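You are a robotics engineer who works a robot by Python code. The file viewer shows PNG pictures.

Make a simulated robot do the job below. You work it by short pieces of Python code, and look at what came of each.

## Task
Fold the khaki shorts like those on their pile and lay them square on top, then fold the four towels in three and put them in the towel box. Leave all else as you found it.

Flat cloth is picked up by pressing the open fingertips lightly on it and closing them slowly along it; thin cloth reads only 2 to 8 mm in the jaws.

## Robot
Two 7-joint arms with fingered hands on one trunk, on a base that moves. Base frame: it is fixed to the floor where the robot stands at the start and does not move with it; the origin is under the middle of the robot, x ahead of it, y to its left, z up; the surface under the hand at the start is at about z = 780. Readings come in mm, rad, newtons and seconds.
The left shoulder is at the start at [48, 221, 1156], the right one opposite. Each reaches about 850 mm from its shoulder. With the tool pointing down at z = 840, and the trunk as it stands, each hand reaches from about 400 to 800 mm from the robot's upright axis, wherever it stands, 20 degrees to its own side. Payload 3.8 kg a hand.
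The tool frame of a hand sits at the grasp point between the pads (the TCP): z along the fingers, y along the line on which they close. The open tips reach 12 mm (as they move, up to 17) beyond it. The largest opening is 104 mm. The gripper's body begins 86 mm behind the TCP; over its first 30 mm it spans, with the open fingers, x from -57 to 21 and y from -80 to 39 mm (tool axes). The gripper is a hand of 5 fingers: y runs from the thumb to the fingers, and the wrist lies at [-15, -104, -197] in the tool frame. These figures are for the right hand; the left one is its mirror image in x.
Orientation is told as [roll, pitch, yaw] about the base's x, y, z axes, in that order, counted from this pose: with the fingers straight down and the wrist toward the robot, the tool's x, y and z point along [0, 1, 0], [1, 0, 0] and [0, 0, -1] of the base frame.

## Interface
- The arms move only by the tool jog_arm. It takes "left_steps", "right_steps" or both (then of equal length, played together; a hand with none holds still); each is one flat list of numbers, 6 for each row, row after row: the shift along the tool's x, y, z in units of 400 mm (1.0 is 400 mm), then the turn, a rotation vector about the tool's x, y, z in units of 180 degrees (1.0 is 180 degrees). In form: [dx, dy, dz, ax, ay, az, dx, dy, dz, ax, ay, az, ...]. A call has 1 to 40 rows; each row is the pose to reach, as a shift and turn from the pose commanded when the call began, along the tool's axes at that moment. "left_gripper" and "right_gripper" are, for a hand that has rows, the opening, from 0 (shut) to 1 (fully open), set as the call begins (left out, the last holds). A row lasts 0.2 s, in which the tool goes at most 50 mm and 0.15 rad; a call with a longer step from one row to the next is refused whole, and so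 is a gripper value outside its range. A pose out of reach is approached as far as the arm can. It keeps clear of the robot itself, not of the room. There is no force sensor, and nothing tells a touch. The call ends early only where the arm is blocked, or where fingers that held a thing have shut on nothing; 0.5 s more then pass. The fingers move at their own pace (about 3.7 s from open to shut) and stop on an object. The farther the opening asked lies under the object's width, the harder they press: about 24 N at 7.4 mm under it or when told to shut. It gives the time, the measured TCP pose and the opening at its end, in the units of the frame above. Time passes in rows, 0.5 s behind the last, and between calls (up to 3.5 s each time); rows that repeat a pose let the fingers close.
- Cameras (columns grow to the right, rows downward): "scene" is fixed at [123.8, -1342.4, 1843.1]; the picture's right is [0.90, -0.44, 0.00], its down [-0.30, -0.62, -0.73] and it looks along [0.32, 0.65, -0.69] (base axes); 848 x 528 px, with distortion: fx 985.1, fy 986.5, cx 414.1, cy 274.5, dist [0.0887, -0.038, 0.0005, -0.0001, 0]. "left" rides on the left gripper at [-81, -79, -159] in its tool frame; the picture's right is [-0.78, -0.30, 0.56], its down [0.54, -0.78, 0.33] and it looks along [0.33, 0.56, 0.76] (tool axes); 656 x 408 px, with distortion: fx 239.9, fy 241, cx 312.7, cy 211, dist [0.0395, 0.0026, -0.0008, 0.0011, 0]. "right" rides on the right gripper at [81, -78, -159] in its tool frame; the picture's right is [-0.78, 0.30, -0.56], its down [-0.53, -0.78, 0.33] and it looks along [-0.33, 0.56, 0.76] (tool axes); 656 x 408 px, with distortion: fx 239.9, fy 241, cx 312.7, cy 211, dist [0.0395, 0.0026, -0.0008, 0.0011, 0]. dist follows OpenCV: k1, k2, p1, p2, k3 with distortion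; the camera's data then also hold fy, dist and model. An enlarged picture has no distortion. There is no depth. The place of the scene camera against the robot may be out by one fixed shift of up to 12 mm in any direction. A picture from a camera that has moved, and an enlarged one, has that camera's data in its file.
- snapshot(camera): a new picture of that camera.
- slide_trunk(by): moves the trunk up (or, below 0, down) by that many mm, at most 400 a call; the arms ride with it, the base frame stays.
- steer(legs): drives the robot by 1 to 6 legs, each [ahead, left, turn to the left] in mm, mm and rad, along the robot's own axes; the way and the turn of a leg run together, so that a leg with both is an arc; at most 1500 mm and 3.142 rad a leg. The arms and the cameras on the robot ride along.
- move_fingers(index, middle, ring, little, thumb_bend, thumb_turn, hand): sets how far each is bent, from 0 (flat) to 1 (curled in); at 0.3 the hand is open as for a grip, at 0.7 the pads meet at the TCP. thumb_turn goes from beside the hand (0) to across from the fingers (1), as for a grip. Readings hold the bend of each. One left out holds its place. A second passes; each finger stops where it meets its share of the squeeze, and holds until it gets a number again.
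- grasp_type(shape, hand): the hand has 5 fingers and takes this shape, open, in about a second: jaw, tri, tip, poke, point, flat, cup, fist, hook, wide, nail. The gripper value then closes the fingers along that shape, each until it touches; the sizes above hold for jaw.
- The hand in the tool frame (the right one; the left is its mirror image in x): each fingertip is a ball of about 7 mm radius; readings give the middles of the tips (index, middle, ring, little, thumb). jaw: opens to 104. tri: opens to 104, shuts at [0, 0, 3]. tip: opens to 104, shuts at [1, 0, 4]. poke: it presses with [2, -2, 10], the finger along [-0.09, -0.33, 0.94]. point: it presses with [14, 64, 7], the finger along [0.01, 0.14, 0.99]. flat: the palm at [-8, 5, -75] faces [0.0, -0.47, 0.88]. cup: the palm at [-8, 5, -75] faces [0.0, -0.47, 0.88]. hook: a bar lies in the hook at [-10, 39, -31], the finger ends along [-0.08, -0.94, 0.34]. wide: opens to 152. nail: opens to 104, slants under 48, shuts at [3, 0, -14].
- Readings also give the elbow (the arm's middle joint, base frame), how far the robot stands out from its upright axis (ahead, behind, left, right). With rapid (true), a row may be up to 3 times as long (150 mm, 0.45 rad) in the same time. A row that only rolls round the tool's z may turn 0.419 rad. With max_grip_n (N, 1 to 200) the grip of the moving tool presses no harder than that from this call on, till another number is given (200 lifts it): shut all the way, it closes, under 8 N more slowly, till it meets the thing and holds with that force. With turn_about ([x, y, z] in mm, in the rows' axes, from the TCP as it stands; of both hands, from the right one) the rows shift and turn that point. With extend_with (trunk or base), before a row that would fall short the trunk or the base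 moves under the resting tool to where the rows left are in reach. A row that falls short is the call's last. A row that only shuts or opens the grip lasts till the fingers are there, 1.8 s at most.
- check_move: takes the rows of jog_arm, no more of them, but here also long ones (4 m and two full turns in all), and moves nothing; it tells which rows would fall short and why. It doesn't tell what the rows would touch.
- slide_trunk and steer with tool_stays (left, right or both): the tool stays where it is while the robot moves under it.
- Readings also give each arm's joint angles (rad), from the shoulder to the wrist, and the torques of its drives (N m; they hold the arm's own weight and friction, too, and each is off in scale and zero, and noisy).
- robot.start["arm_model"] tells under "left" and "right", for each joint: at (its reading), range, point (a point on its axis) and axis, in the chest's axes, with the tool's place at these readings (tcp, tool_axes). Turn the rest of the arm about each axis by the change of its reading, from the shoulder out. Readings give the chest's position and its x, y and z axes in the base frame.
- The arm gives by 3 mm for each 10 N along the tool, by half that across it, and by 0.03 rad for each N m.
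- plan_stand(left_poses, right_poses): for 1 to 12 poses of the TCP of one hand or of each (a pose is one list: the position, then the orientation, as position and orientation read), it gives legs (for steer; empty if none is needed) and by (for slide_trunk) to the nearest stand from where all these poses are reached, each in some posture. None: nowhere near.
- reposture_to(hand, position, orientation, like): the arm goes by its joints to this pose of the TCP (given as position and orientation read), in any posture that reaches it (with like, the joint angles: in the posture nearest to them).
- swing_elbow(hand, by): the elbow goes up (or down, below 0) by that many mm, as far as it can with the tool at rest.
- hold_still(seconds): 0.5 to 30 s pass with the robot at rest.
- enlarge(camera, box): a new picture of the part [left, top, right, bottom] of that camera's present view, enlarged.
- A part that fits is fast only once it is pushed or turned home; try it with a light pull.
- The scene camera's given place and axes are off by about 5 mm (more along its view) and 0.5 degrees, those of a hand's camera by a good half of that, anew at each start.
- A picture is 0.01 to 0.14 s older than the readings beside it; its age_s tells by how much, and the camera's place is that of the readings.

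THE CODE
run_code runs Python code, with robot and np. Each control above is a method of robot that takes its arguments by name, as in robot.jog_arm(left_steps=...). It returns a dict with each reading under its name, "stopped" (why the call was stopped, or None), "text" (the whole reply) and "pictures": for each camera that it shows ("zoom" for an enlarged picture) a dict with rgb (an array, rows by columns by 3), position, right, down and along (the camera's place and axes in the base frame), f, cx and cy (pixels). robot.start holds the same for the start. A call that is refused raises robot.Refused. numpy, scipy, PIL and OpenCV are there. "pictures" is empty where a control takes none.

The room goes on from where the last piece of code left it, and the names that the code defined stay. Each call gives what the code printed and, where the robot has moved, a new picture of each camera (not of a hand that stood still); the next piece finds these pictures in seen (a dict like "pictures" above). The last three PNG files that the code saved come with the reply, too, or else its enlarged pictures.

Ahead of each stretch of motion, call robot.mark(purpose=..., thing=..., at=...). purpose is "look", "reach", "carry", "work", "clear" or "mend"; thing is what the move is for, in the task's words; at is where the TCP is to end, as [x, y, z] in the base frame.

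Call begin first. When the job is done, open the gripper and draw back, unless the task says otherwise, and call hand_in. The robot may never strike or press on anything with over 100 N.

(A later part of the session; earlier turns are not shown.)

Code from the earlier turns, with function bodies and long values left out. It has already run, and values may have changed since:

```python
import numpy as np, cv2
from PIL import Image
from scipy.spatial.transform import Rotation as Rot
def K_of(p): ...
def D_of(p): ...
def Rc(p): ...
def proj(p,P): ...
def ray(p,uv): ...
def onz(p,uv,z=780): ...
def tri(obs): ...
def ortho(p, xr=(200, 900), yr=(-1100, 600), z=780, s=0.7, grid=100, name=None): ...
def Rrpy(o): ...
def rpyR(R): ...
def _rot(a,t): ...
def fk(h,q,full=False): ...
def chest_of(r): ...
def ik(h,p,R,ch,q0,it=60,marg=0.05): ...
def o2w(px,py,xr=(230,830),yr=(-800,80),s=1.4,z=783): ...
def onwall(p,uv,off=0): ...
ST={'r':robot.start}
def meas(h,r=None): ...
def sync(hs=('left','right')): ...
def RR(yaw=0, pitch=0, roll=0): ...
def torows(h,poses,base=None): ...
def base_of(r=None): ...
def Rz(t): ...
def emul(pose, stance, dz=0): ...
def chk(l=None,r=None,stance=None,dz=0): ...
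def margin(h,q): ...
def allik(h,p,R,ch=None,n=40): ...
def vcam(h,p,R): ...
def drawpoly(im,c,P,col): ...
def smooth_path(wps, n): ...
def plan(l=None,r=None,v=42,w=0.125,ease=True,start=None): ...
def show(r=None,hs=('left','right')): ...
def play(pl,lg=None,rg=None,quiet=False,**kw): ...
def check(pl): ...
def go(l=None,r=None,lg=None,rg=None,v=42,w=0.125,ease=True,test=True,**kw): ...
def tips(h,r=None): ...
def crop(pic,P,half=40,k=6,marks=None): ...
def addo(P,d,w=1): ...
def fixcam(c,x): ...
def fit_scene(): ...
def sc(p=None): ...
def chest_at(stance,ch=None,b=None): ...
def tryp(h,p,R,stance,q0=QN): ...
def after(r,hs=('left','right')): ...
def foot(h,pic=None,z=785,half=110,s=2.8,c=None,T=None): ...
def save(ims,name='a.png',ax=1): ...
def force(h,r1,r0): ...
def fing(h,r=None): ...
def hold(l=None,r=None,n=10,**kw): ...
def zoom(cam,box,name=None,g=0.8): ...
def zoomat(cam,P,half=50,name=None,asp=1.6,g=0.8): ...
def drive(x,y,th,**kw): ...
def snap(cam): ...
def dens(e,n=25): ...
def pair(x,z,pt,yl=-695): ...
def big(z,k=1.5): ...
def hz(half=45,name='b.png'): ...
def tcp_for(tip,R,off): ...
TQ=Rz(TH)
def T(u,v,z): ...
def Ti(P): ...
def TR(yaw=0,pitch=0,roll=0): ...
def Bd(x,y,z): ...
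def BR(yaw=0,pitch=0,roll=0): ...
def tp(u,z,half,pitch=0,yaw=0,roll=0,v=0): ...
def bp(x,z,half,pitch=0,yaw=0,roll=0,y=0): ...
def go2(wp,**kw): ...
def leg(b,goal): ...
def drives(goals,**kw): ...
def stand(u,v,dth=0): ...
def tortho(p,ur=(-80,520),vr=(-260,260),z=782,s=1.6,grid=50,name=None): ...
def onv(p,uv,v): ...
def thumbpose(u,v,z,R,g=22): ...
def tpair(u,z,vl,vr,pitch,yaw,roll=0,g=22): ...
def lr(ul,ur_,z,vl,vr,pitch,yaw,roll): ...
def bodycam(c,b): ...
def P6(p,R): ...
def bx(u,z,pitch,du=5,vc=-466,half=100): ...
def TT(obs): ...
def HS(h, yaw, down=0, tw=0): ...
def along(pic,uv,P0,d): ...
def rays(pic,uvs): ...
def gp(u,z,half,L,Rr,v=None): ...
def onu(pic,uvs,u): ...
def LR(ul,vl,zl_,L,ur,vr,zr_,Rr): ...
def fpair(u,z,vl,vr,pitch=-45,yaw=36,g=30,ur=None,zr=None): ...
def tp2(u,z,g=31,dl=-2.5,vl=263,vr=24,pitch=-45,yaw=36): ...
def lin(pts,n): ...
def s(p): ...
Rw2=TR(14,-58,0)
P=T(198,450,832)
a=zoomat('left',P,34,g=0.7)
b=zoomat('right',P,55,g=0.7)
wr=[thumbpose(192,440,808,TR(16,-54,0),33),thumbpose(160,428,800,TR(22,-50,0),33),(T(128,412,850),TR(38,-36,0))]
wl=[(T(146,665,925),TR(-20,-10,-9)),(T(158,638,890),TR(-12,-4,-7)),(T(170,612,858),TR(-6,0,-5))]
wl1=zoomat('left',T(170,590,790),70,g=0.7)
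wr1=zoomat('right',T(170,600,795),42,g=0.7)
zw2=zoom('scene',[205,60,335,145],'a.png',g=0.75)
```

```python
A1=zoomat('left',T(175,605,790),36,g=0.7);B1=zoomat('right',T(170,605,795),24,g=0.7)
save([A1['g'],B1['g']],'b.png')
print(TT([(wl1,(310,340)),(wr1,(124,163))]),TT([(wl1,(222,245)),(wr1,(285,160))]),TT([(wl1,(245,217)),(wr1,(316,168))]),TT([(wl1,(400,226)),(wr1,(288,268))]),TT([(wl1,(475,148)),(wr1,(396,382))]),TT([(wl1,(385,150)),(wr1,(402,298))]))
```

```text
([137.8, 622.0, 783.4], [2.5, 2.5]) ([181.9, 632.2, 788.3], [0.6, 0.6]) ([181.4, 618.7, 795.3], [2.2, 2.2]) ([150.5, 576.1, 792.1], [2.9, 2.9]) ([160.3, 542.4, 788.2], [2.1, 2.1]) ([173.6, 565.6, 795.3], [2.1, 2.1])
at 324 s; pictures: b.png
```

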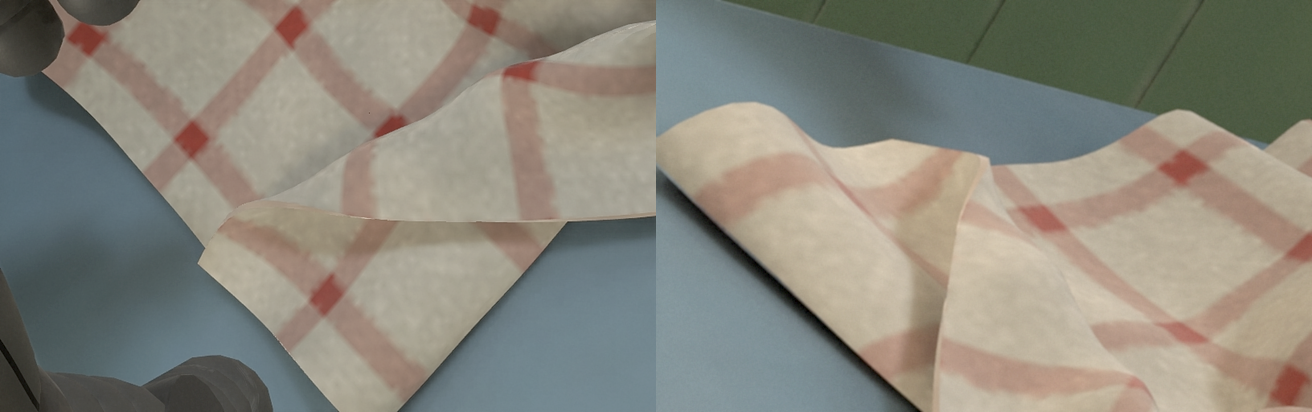

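```python
RL=TR(-6,-3,-4)
go(l=[(T(175,604,802),RL)],v=18,lg=0.3)
r0=ST['r']
for z in (796,793.5,791.5):
    go(l=[(T(175,604,z),RL)],v=5,quiet=True)
    F=force('left',ST['r'],r0);print(z,F.round(1),meas('left')[0][2].round(1))
    if F[2]>1.6: break
print(Ti(tips('left')).round(1))
for h in ('left','right'): seen[h]=snap(h)
A1=zoomat('left',T(175,605,792),42,g=0.7);B1=zoomat('right',T(172,605,797),24,g=0.7)
save([A1['g'],B1['g']],'b.png')
```

```text
left [522.3 299.8 802.3] [ -3.9  -3.1 -12.7] err [0.  0.8 0.3] w 32.0 q [ 0.87  0.7  -1.12  1.95  0.38 -1.23  1.08] elb [276. 650. 982.]
t 325.3 base [16.5, 290.9, -0.119] chest [20.4, 290.4, 1158.0] stopped None
796 [0.2 0.1 2.7] 797.5
[[196.5 596.  795.2]
 [198.4 613.6 793.7]
 [200.2 629.  797.3]
 [203.5 645.5 807.6]
 [151.9 606.6 793.2]]
at 326 s; pictures: scene, left, b.png
```

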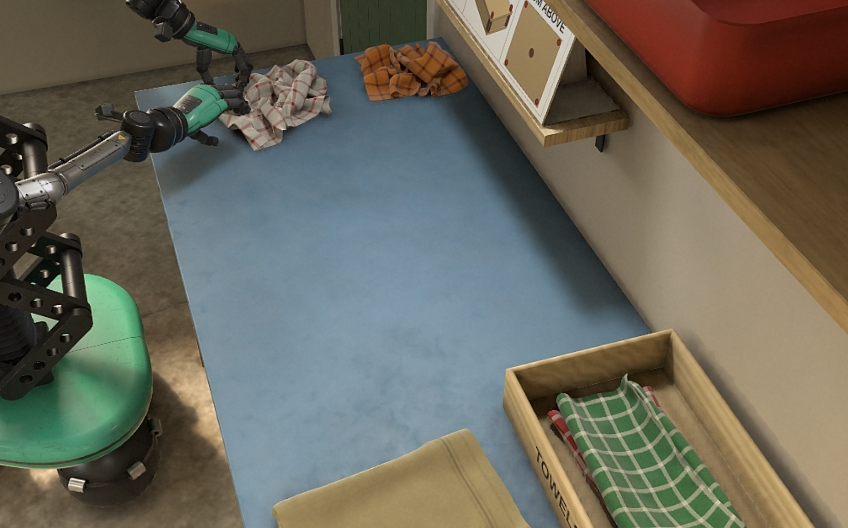

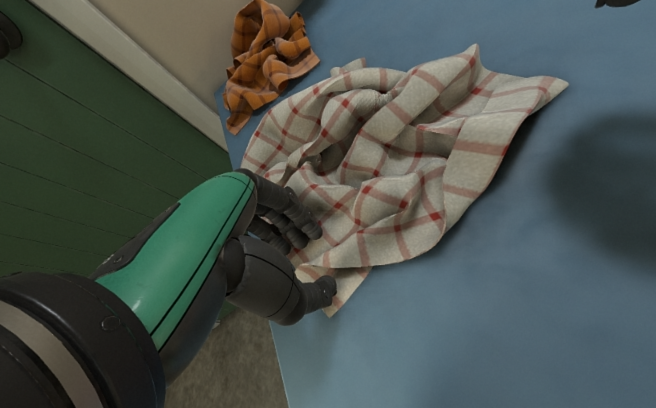

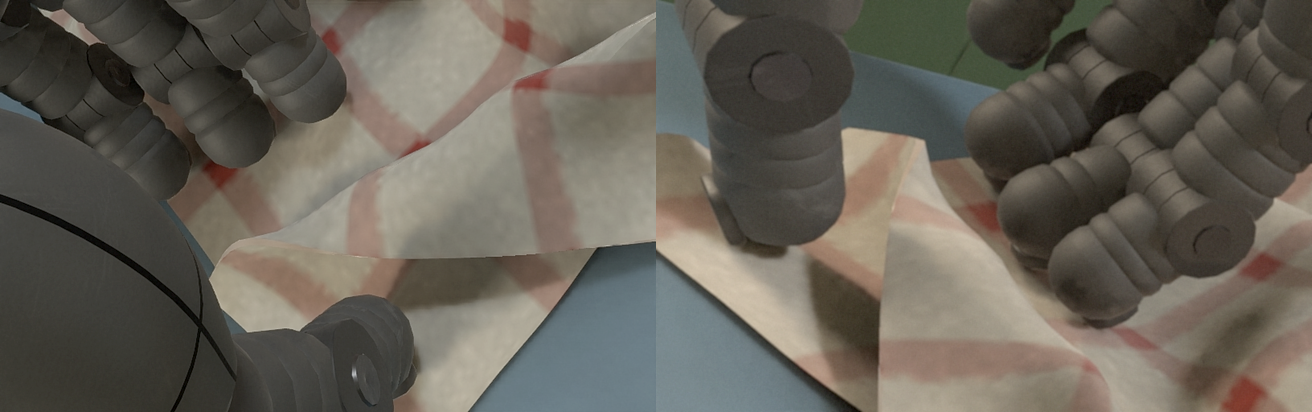

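```python
left=[(T(175+min(3,0.5*i),604,796+min(2.5,0.45*i)),RL) for i in range(8)]
play({'left':left},lg=0)
fing('left')
for h in ('left','right'): seen[h]=snap(h)
A1=zoomat('left',T(178,605,797),42,g=0.7);B1=zoomat('right',T(175,605,800),24,g=0.7)
save([A1['g'],B1['g']],'b.png')
```

```text
left [525.5 299.4 798.8] [ -3.9  -3.1 -12.7] err [0.2 0.7 0.3] w 0.0 q [ 0.86  0.69 -1.12  1.94  0.38 -1.22  1.07] elb [276. 649. 981.]
t 329.5 base [16.5, 290.9, -0.119] chest [20.4, 290.4, 1158.0] stopped None
  left w 0.0 bend [0.7, 0.72, 0.72, 0.72, 0.71, 1.0] tips [[-8, 3, 4], [12, -1, 4], [27, 0, 0], [41, 2, -12], [0, -8, 3]]
at 330 s; pictures: scene, left, b.png
```

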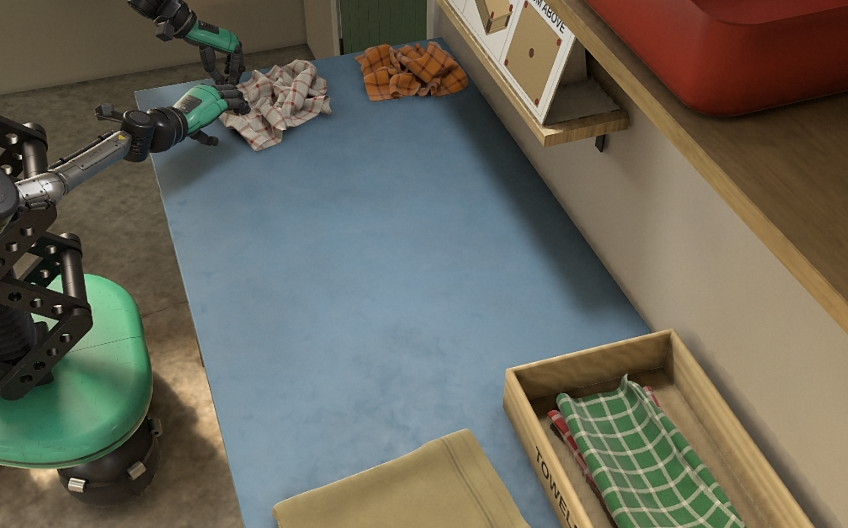

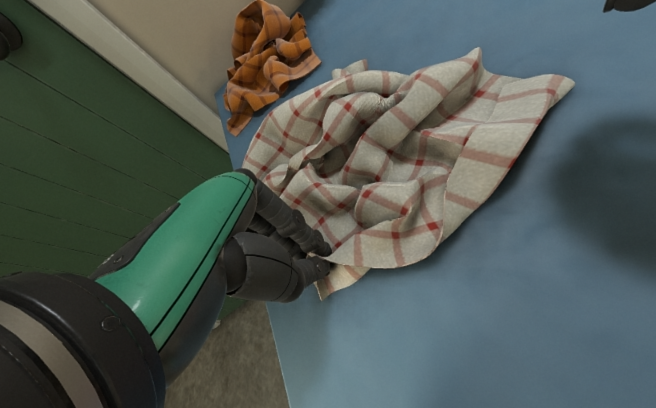

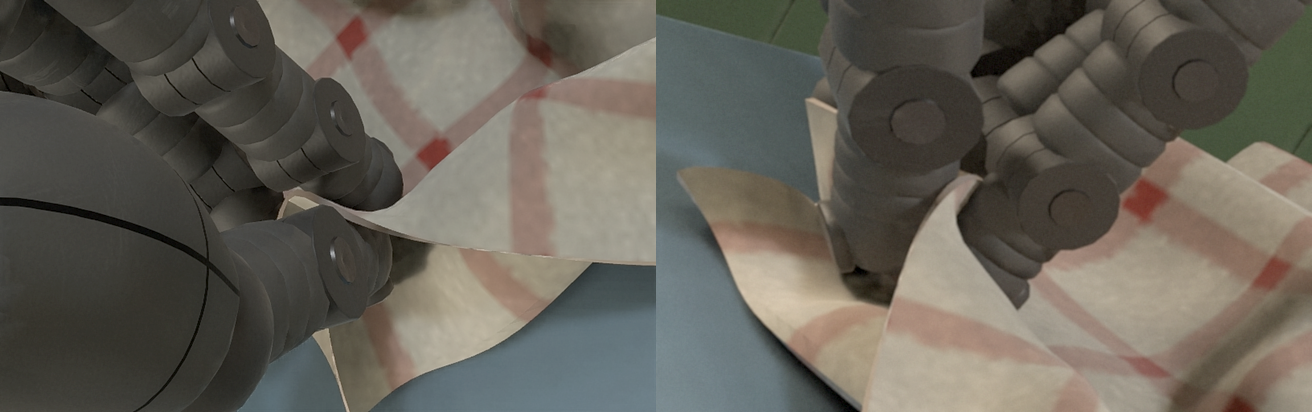

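```python
robot.mark(purpose='work',thing='white towel',at=list(T(110,620,870)))
go(l=[(T(165,607,825),TR(-6,-10,-6)),(T(115,620,862),TR(-8,-25,-10))],v=[12,18])
for h in ('left','right'): seen[h]=snap(h)
A1=zoomat('left',T(170,490,800),95,g=0.7);B1=zoomat('right',T(160,500,810),85,g=0.7)
save([A1['g'],B1['g']],'b.png')
Image.fromarray(tortho(seen['left'],(80,300),(380,680),790,2.6,25)).save('c.png')
```

```text
left [464.1 323.2 862.6] [-10.2 -25.1 -14.7] err [-0.5  1.2  0.6] w 0.0 q [ 0.61  1.03 -1.08  2.38 -0.12 -1.    1.39] elb [ 206.  729. 1005.]
t 331.5 base [16.5, 290.9, -0.119] chest [20.4, 290.5, 1157.6] stopped None
at 332 s; pictures: scene, left, b.png, c.png
```

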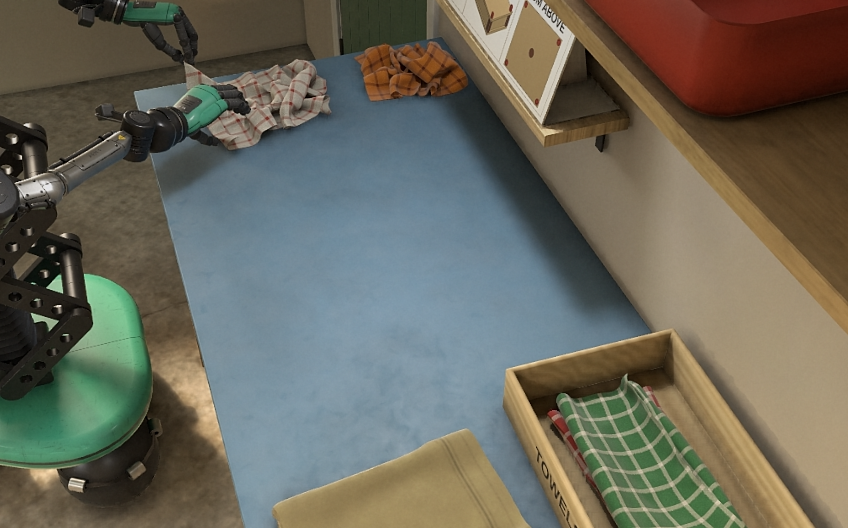

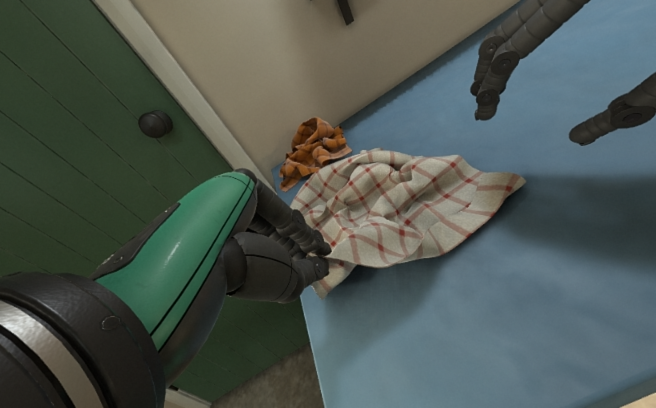

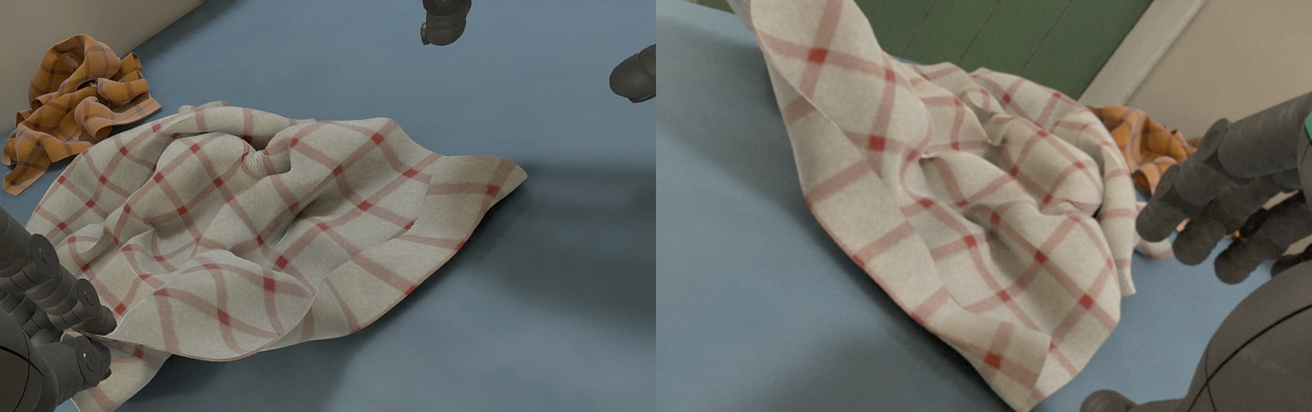

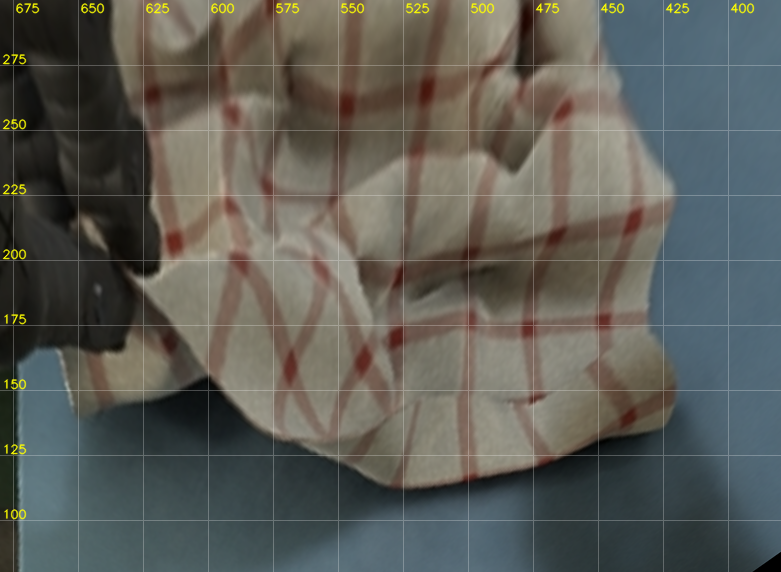

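```python
A1=zoomat('left',T(150,465,790),36,g=0.7);B1=zoomat('right',T(150,470,790),42,g=0.7)
save([A1['g'],B1['g']],'b.png')
A2=zoomat('left',T(118,612,845),50,g=0.7);B2=zoomat('right',T(118,612,840),42,g=0.7)
save([A2['g'],B2['g']],'a.png')
zw2=zoom('scene',[190,100,290,162],'c.png',g=0.75)
```

```text
at 332 s; pictures: b.png, a.png, c.png
```

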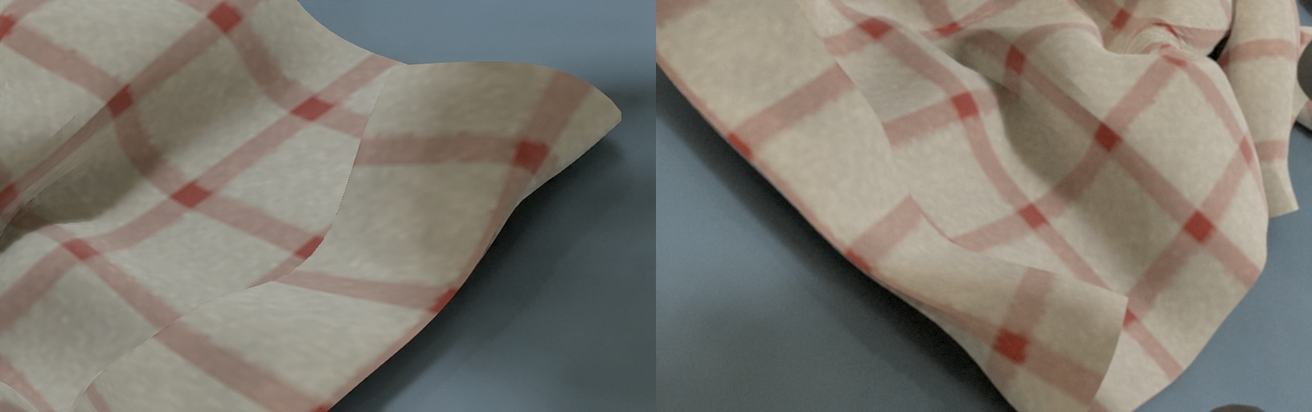

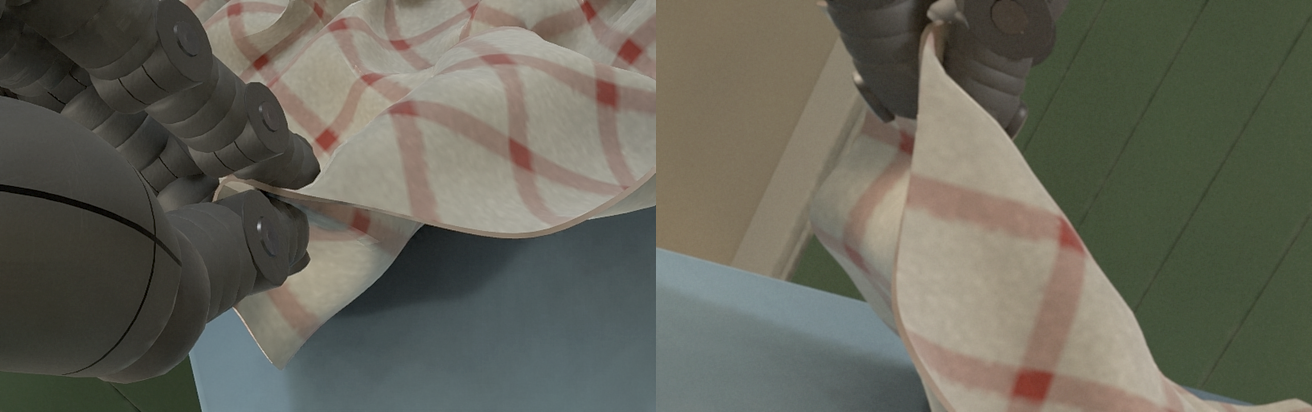

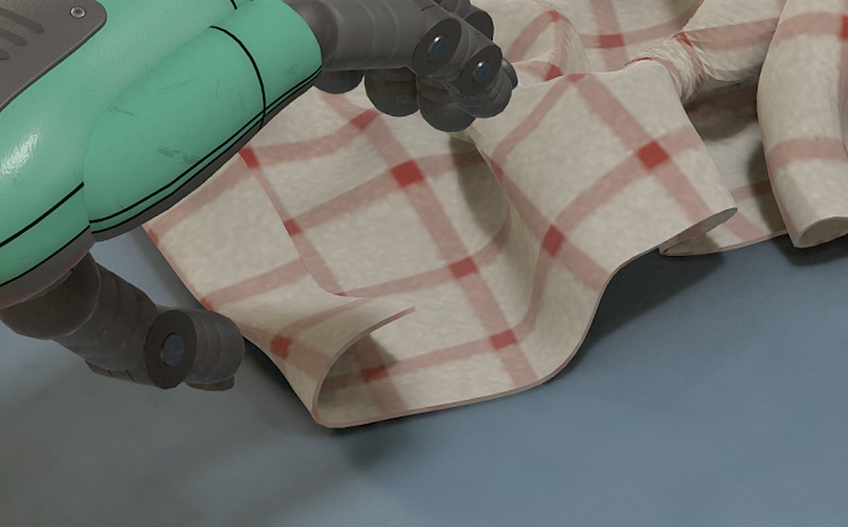

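```python
Z=sc(zw2)
print('corner',TT([(Z,(414,308)),(B1,(472,297))]),TT([(Z,(414,308)),(A1,(380,65))]))
print('s1 end',TT([(A1,(360,150)),(B1,(375,268)),(Z,(362,300))]))
print('s2 end',TT([(A1,(272,282)),(B1,(258,197))]))
print('x fold',TT([(A1,(530,155)),(B1,(355,345)),(Z,(281,347))]))
print('x main1',TT([(A1,(312,108)),(B1,(472,318)),(Z,(502,340))]))
print('x main2',TT([(A1,(188,195)),(B1,(376,216)),(Z,(462,266))]))
print('x main3',TT([(A1,(226,17)),(B1,(541,226)),(Z,(553,240))]))
print('fold',Ti(onz(Z,[(314,410)],790)).round(),Ti(onz(Z,[(400,420),(500,395),(560,370)],783)).round(),Ti(onz(A1,[(620,112),(440,310),(330,408)],792)).round())
```

```text
corner ([157.0, 436.7, 799.4], [0.6, 0.6]) ([160.5, 441.6, 799.7], [3.8, 3.8])
s1 end ([150.8, 454.7, 792.8], [4.7, 2.9, 2.4])
s2 end ([146.6, 481.4, 783.8], [2.3, 2.3])
x fold ([130.6, 441.3, 793.3], [4.1, 2.9, 2.4])
x main1 ([178.3, 442.0, 783.3], [4.2, 3.4, 2.7])
x main2 ([175.4, 473.0, 783.1], [3.9, 3.0, 2.2])
x main3 ([192.2, 446.8, 803.4], [3.3, 2.4, 1.9])
fold [[131. 421. 790.]] [[149. 422. 783.]
 [171. 423. 783.]
 [185. 428. 783.]] [[135. 426. 792.]
 [119. 473. 792.]
 [114. 498. 792.]]
at 332 s; pictures: none, as the robot has not moved
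```

```python
RR1=TR(-8,-3,4)
robot.mark(purpose='reach',thing='white towel',at=list(T(143,449,798)))
go(r=[(T(134,436,858),TR(14,-18,3)),(T(142,448,838),RR1),(T(143,449,799),RR1)],v=[24,20,14],rg=0.45)
print(Ti(tips('right')).round(1))
for h in ('left','right'): seen[h]=snap(h)
A1=zoomat('left',T(145,450,797),36,g=0.7);B1=zoomat('right',T(145,450,795),48,g=0.7)
save([A1['g'],B1['g']],'b.png')
zw2=zoom('scene',[190,105,280,161],'c.png',g=0.75)
```

```text
right [472.5 149.6 799.5] [  3.8  -3.1 -14.6] err [0.3 0.7 0.5] w 46.4 q [ 0.76  0.69 -1.09  2.06  0.22 -1.44  1.3 ] elb [ 165. -117.  965.]
t 334.5 base [16.5, 290.9, -0.119] chest [20.4, 290.4, 1157.9] stopped None
[[175.5 451.4 797.8]
 [171.9 435.1 796.4]
 [169.4 419.1 799.2]
 [169.1 402.2 810.3]
 [113.  454.5 794.3]]
at 334 s; pictures: scene, right, b.png, c.png
```

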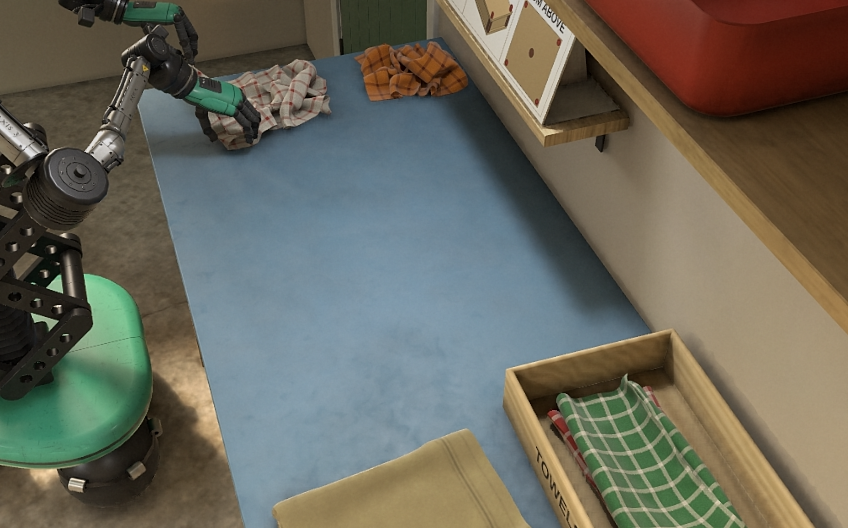

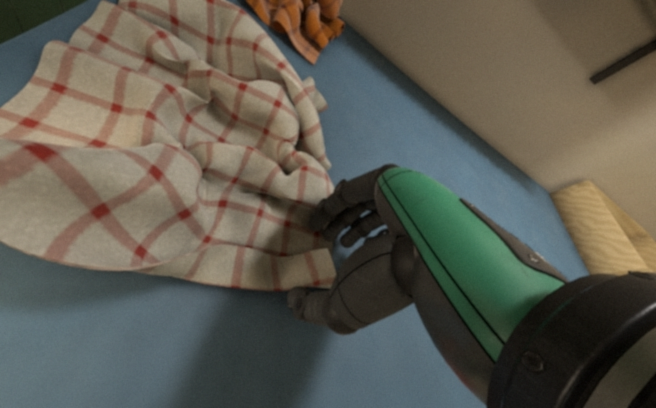

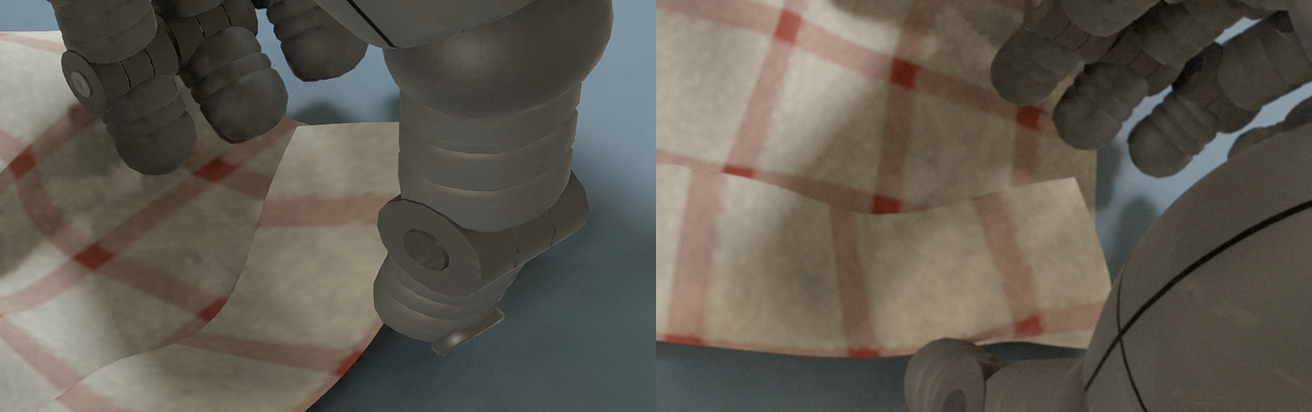

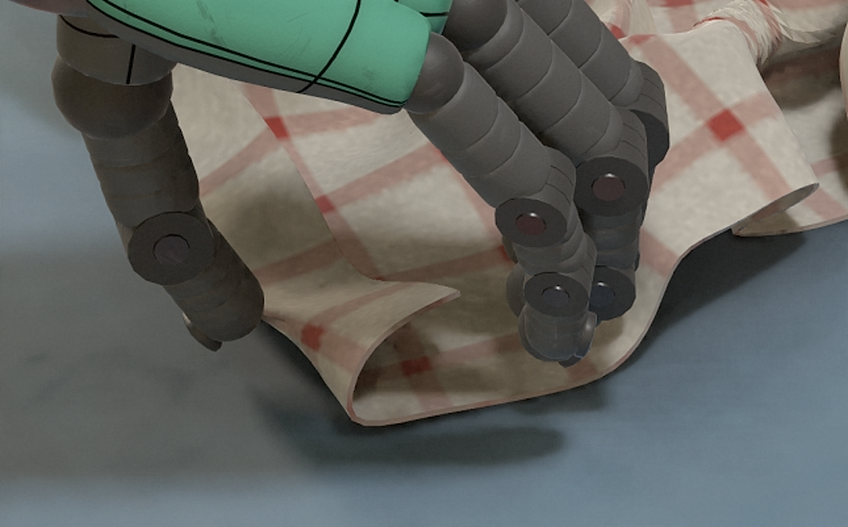

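```python
RR2=TR(-8,3,3)
right=[(T(143,450,797.5),RR2),(T(142,451,797),RR2),(T(140,451.5,797),RR2),(T(138,452,797),RR2),(T(136,452,797),RR2)]
play({'right':right},rg=0.2)
print(Ti(tips('right')).round(1))
for h in ('left','right'): seen[h]=snap(h)
A1=zoomat('left',T(140,450,797),36,g=0.7);B1=zoomat('right',T(140,450,797),48,g=0.7)
save([A1['g'],B1['g']],'b.png')
zw2=zoom('scene',[190,105,280,161],'c.png',g=0.75)
```

```text
right [465.  153.1 796.8] [  2.8   3.  -14.6] err [-0.6  0.4 -0.2] w 12.5 q [ 0.78  0.66 -1.06  2.03  0.34 -1.5   1.25] elb [ 173. -110.  964.]
t 336.0 base [16.5, 290.9, -0.119] chest [20.3, 290.5, 1157.9] stopped None
[[145.8 457.2 793.4]
 [144.9 440.4 793. ]
 [141.3 424.3 795.5]
 [141.4 408.  806.4]
 [128.9 454.6 796.8]]
at 336 s; pictures: scene, right, b.png, c.png
```

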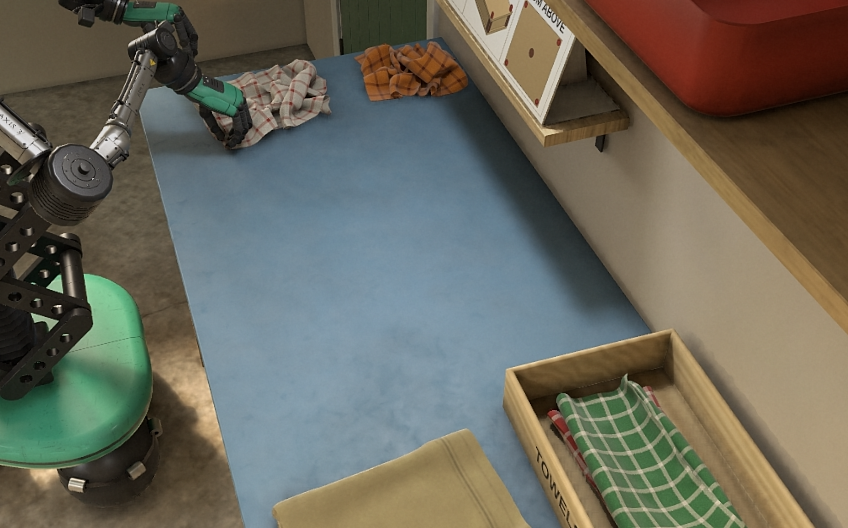

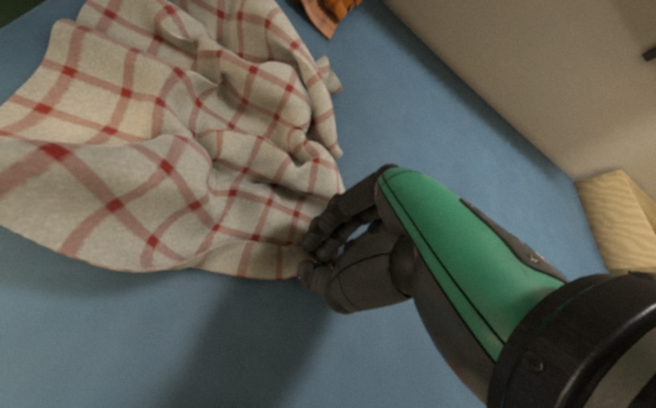

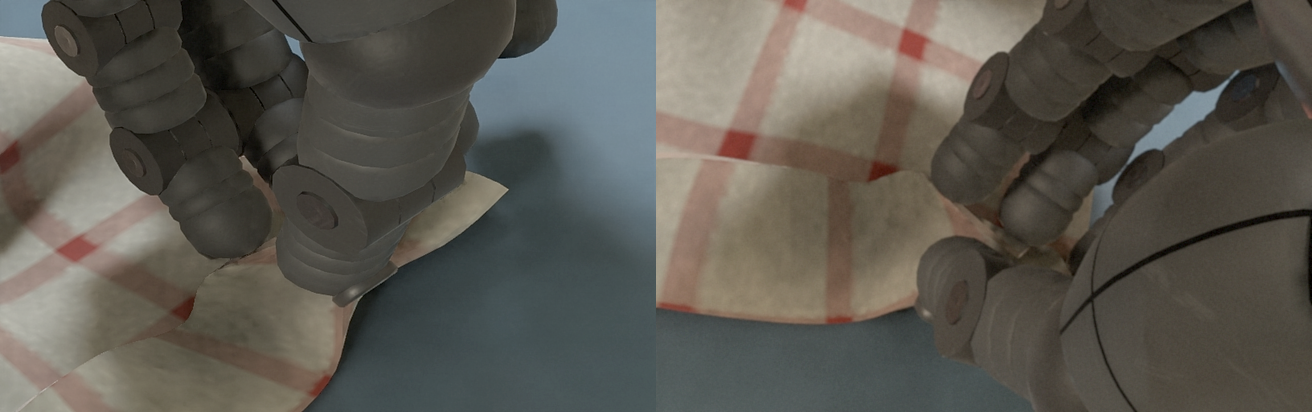

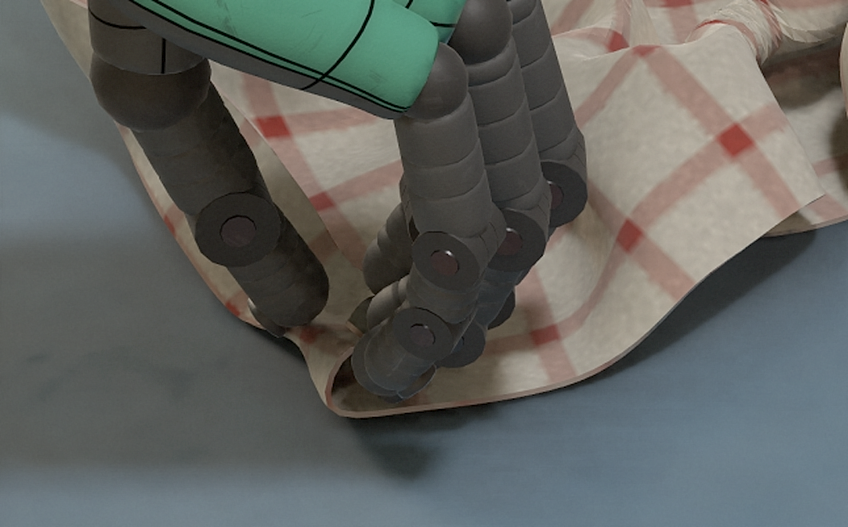

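```python
RR3=TR(-10,24,2)
def ipose(u,v,z,R,g): return (tcp_for(T(u,v,z),R,[6,g,4]),R)
robot.mark(purpose='mend',thing='white towel',at=list(ipose(172,448,795,RR3,24)[0]))
right=[(T(137,451,799),RR2),(T(140,450,802),TR(-8,7,3))]+[ipose(160+4*i,452-i,800-i,TR(-9,12+4*i,2),min(24,17+3*i)) for i in range(4)]
play({'right':right},rg=0.33)
print(Ti(tips('right')).round(1))
for h in ('left','right'): seen[h]=snap(h)
A1=zoomat('left',T(145,450,797),36,g=0.7);B1=zoomat('right',T(145,450,797),48,g=0.7)
save([A1['g'],B1['g']],'b.png')
zw2=zoom('scene',[190,105,280,161],'c.png',g=0.75)
```

```text
right [479.9 145.8 810.4] [  2.   23.9 -15.7] err [0.2 0.7 0.2] w 34.7 q [ 0.91  0.53 -0.93  1.74  0.73 -1.66  1.05] elb [213. -83. 976.]
t 338.1 base [16.5, 290.9, -0.119] chest [20.6, 290.4, 1157.9] stopped None
[[172.6 449.6 796.9]
 [168.7 433.6 797.4]
 [169.  416.1 799. ]
 [173.  400.8 809.6]
 [126.7 450.3 818. ]]
at 338 s; pictures: scene, right, b.png, c.png
```

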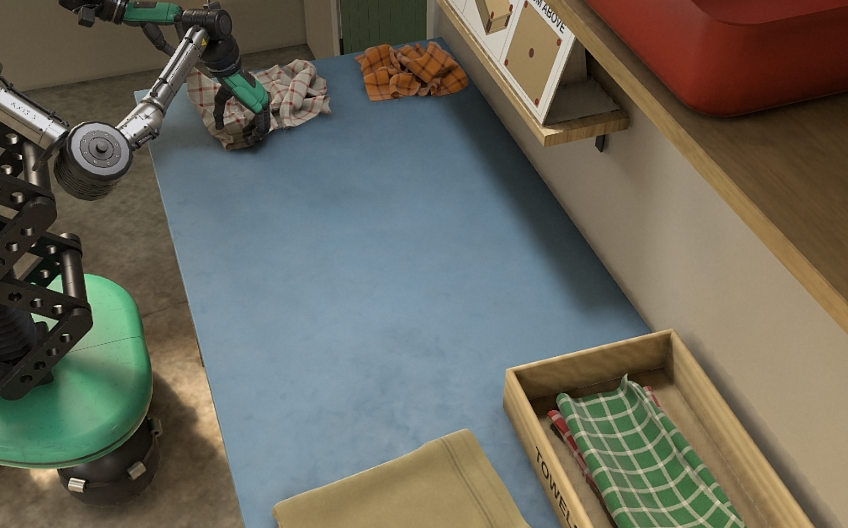

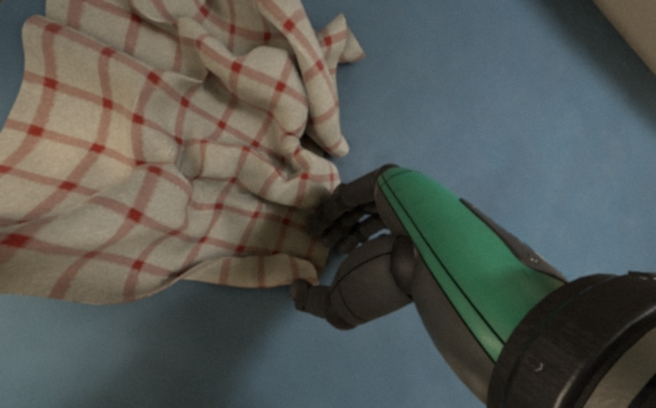

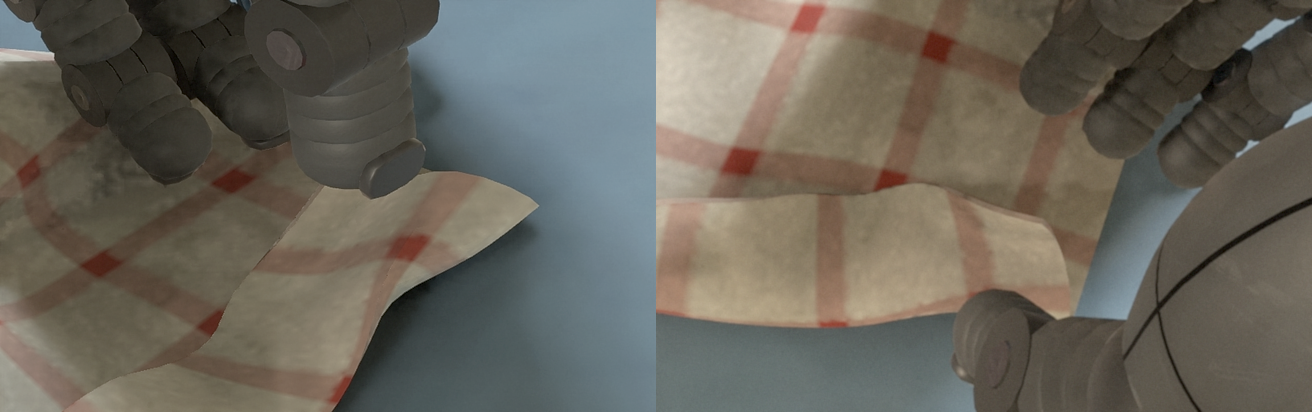

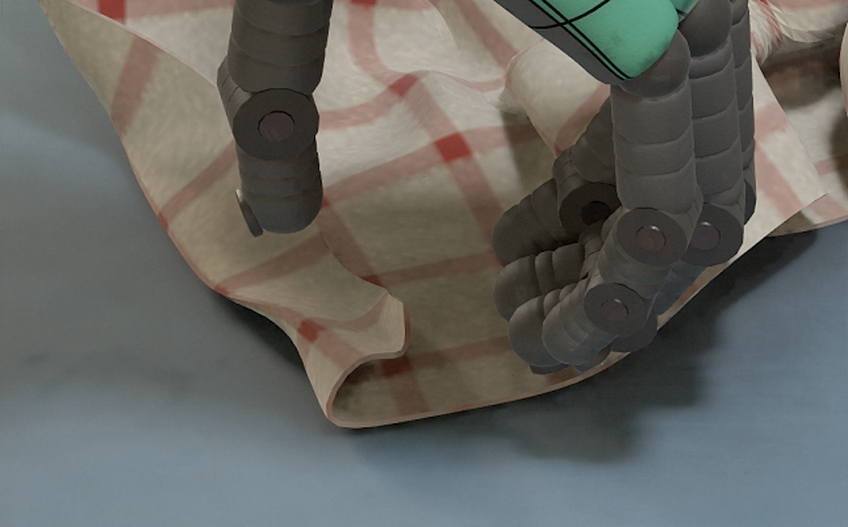

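```python
Z=sc(zw2)
print('corner',TT([(Z,(405,350)),(B1,(400,228))]),TT([(Z,(405,350)),(B1,(388,218))]))
print('bump',TT([(Z,(403,303)),(B1,(298,192))]),TT([(Z,(385,290)),(B1,(262,184))]),TT([(A1,(257,262)),(B1,(298,192))]))
print('x',TT([(Z,(308,331)),(A1,(409,248)),(B1,(328,298))]))
A2=zoomat('left',T(142,445,795),22,g=0.65);B2=zoomat('right',T(142,447,795),28,g=0.6)
save([A2['g'],B2['g']],'b.png')
zw3=zoom('scene',[212,128,256,156],'c.png',g=0.7)
```

```text
corner ([145.2, 432.6, 792.6], [0.6, 0.6]) ([145.8, 435.2, 790.8], [1.0, 1.0])
bump ([146.7, 454.6, 788.4], [1.3, 1.3]) ([145.1, 462.0, 787.0], [0.7, 0.7]) ([146.8, 460.2, 794.8], [3.3, 3.3])
x ([129.6, 445.5, 794.3], [2.3, 4.3, 2.9])
at 338 s; pictures: b.png, c.png
```

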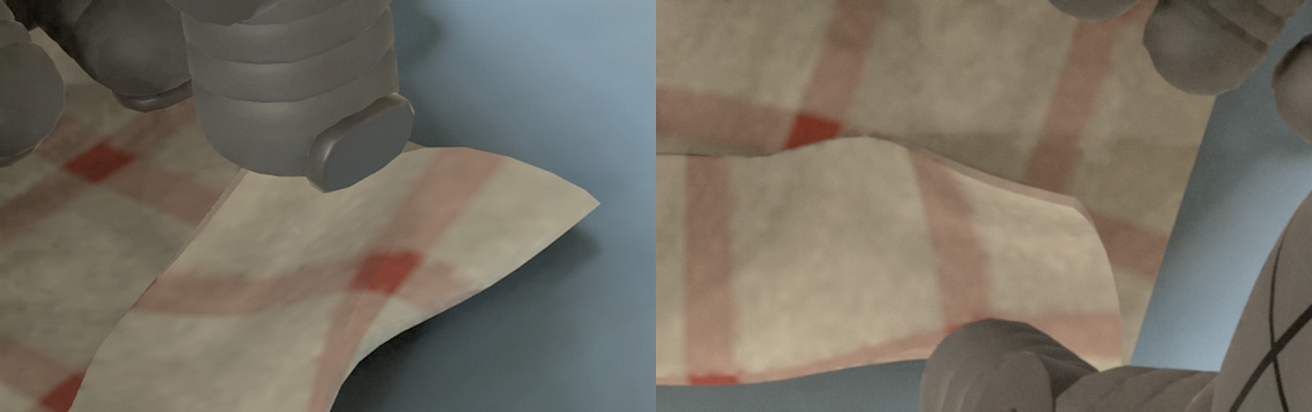

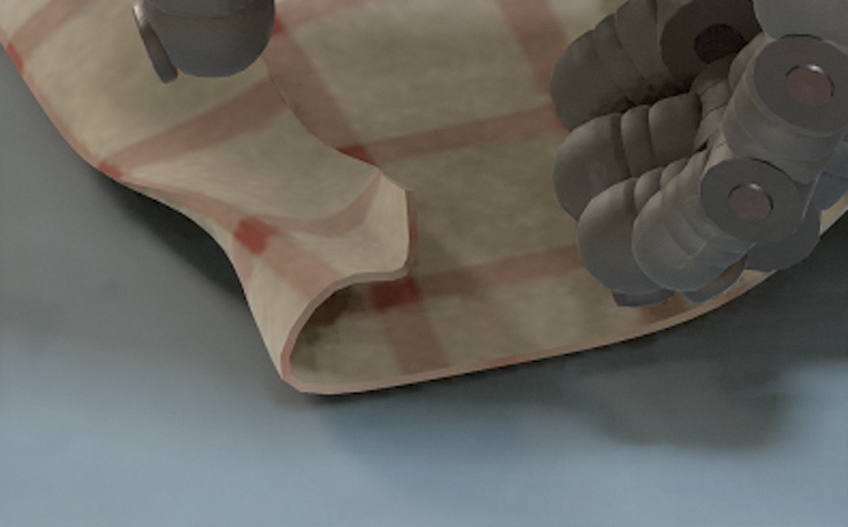

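```python
robot.mark(purpose='work',thing='white towel',at=list(T(210,190,1275)))
wr=[(T(145,435,850),TR(-6,18,2)),(T(125,385,915),TR(2,-8,18)),(T(100,350,985),TR(-8,-38,40)),(T(85,345,1030),HS('right',30,20,35))]
wl=[(T(118,618,880),TR(-8,-25,-10)),(T(150,595,1000),TR(-8,-28,-10)),(T(188,565,1150),TR(-6,-32,-12)),(T(210,550,1275),TR(-4,-36,-14))]
pl=plan(l=wl,r=wr,v=36)
print(len(pl['left']),robot.check_move(left_steps=torows('left',pl['left']),right_steps=torows('right',pl['right']))['text'])
print(np.degrees(Rot.from_matrix(TR(-8,-38,40)@HS('right',30,20,35).T).magnitude()))
for R in (TR(-8,-38,40),HS('right',30,20,35)): print((TQ.T@R).round(2))
```

```text
16 right hand would fall short: row 9, 10, 11, 12, 13, 14, 15, 16 (row 9: joint 4 at its end (1 is at the shoulder); short by 4.0 mm and 0.017 rad; the last pose is in reach with the trunk moved by 100.0 mm; with extend_with the robot looks for a place from which the rows are in reach)
left fingertips at the last pose, as now bent (base frame): [[552.0, 234.0, 1275.0], [555.0, 252.0, 1269.0], [559.0, 267.0, 1270.0], [559.0, 285.0, 1278.0], [546.0, 242.0, 1269.0]]
right fingertips at the last pose, as now bent (base frame): [[418.0, 43.0, 1046.0], [417.0, 32.0, 1033.0], [414.0, 19.0, 1022.0], [404.0, 4.0, 1017.0], [392.0, 72.0, 1015.0]]
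31.827783526589315
[[-0.29  0.78  0.56]
 [ 0.81 -0.11  0.57]
 [ 0.51  0.62 -0.6 ]]
[[-0.04  0.58  0.81]
 [ 0.64 -0.61  0.47]
 [ 0.77  0.54 -0.34]]
at 338 s; pictures: scene
```

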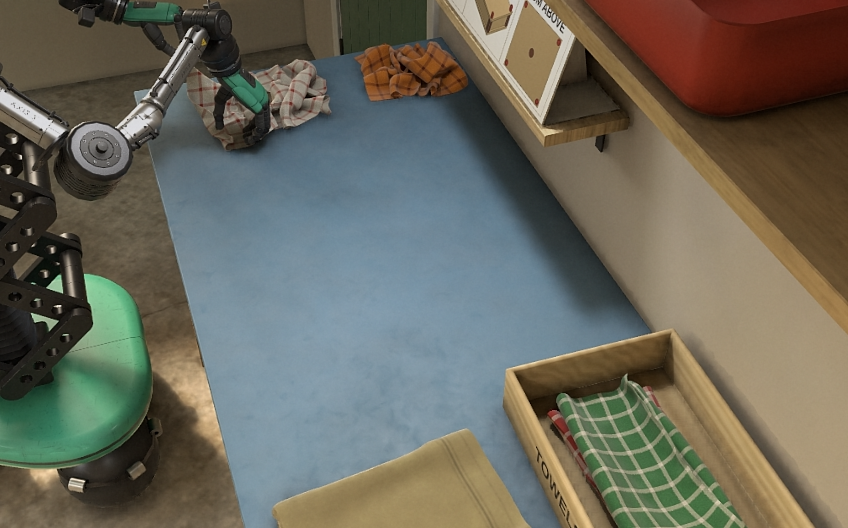

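```python
wr=[(T(148,435,850),TR(-6,18,2)),(T(145,392,915),TR(6,-6,18)),(T(142,375,985),TR(4,-30,40)),(T(140,375,1030),HS('right',42,22,32))]
pl=plan(l=wl,r=wr,v=36)
t=robot.check_move(left_steps=torows('left',pl['left']),right_steps=torows('right',pl['right']))['text'];print(t)
if 'every row is in reach' in t:
    play(pl,rg=0.4)
    if not ST['bad']:
        drives([stand(-330,170)]); sync()
        print(Ti(meas('left')[0]).round(),Ti(meas('right')[0]).round())
```

```text
right hand would fall short: row 15, 16 (row 15: joint 4 at its end (1 is at the shoulder); short by 4.0 mm and 0.052 rad; the last pose is in reach with the trunk moved by 50.0 mm; with extend_with the robot looks for a place from which the rows are in reach)
left fingertips at the last pose, as now bent (base frame): [[552.0, 234.0, 1275.0], [555.0, 252.0, 1269.0], [559.0, 267.0, 1270.0], [559.0, 285.0, 1278.0], [546.0, 242.0, 1269.0]]
right fingertips at the last pose, as now bent (base frame): [[479.0, 69.0, 1045.0], [479.0, 58.0, 1032.0], [478.0, 45.0, 1020.0], [471.0, 29.0, 1015.0], [446.0, 94.0, 1016.0]]
at 338 s; pictures: scene
```

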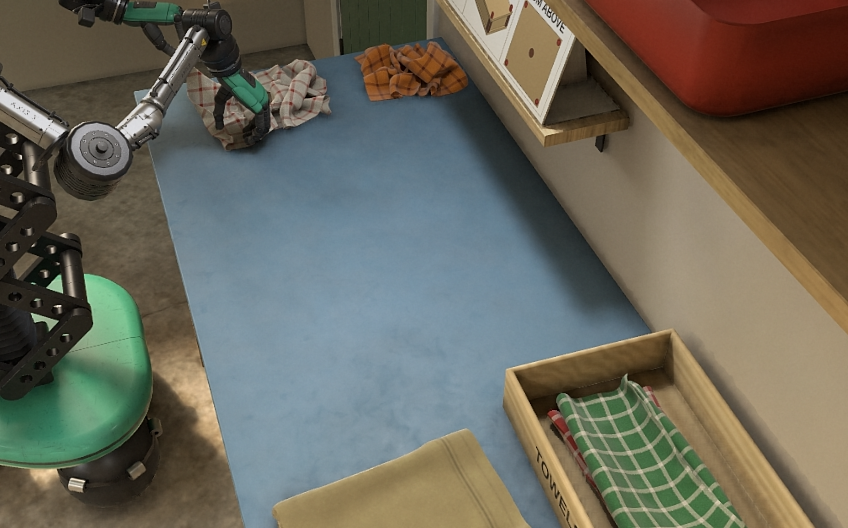

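```python
wr=[(T(148,435,850),TR(-6,18,2)),(T(152,392,915),TR(6,-6,18)),(T(162,380,980),TR(4,-30,40)),(T(170,385,1020),HS('right',42,22,32))]
wl=[(T(118,618,880),TR(-8,-25,-10)),(T(155,595,1000),TR(-8,-28,-10)),(T(205,565,1150),TR(-6,-32,-12)),(T(235,545,1275),TR(-4,-36,-14))]
pl=plan(l=wl,r=wr,v=36)
t=robot.check_move(left_steps=torows('left',pl['left']),right_steps=torows('right',pl['right']))['text'];print(t)
if 'every row is in reach' in t:
    play(pl,rg=0.4)
    if not ST['bad']:
        drives([stand(-330,170)]); sync()
        print(Ti(meas('left')[0]).round(),Ti(meas('right')[0]).round())
```

```text
every row is in reach
left fingertips at the last pose, as now bent (base frame): [[576.0, 226.0, 1275.0], [580.0, 244.0, 1269.0], [583.0, 259.0, 1270.0], [584.0, 277.0, 1278.0], [571.0, 234.0, 1269.0]]
right fingertips at the last pose, as now bent (base frame): [[510.0, 75.0, 1035.0], [510.0, 65.0, 1022.0], [509.0, 52.0, 1011.0], [502.0, 35.0, 1005.0], [477.0, 100.0, 1006.0]]
left [ 574.8  233.8 1275. ] [-13.6 -36.  -11. ] err [-0.1  0.5  0. ] w 0.0 q [ 1.59  0.42 -0.78  1.88  0.59 -1.5   0.96] elb [ 372.  571. 1142.]
right [ 491.5   82.8 1020.2] [ 64.4 -29.7 -41.8] err [0.1 0.6 0.2] w 41.0 q [-0.09  0.45 -0.08  2.43  0.   -0.58  1.32] elb [-11. -55. 889.]
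t 341.7 base [16.5, 290.9, -0.119] chest [20.5, 290.4, 1157.9] stopped None
asked [-30.55  -72.123  -0.119] got [-37.5, -74.8, -0.12] None t 344.5
[[ 229.  179. 1276.]] [[ 165.   18. 1020.]]
at 345 s; pictures: scene, right, left
```

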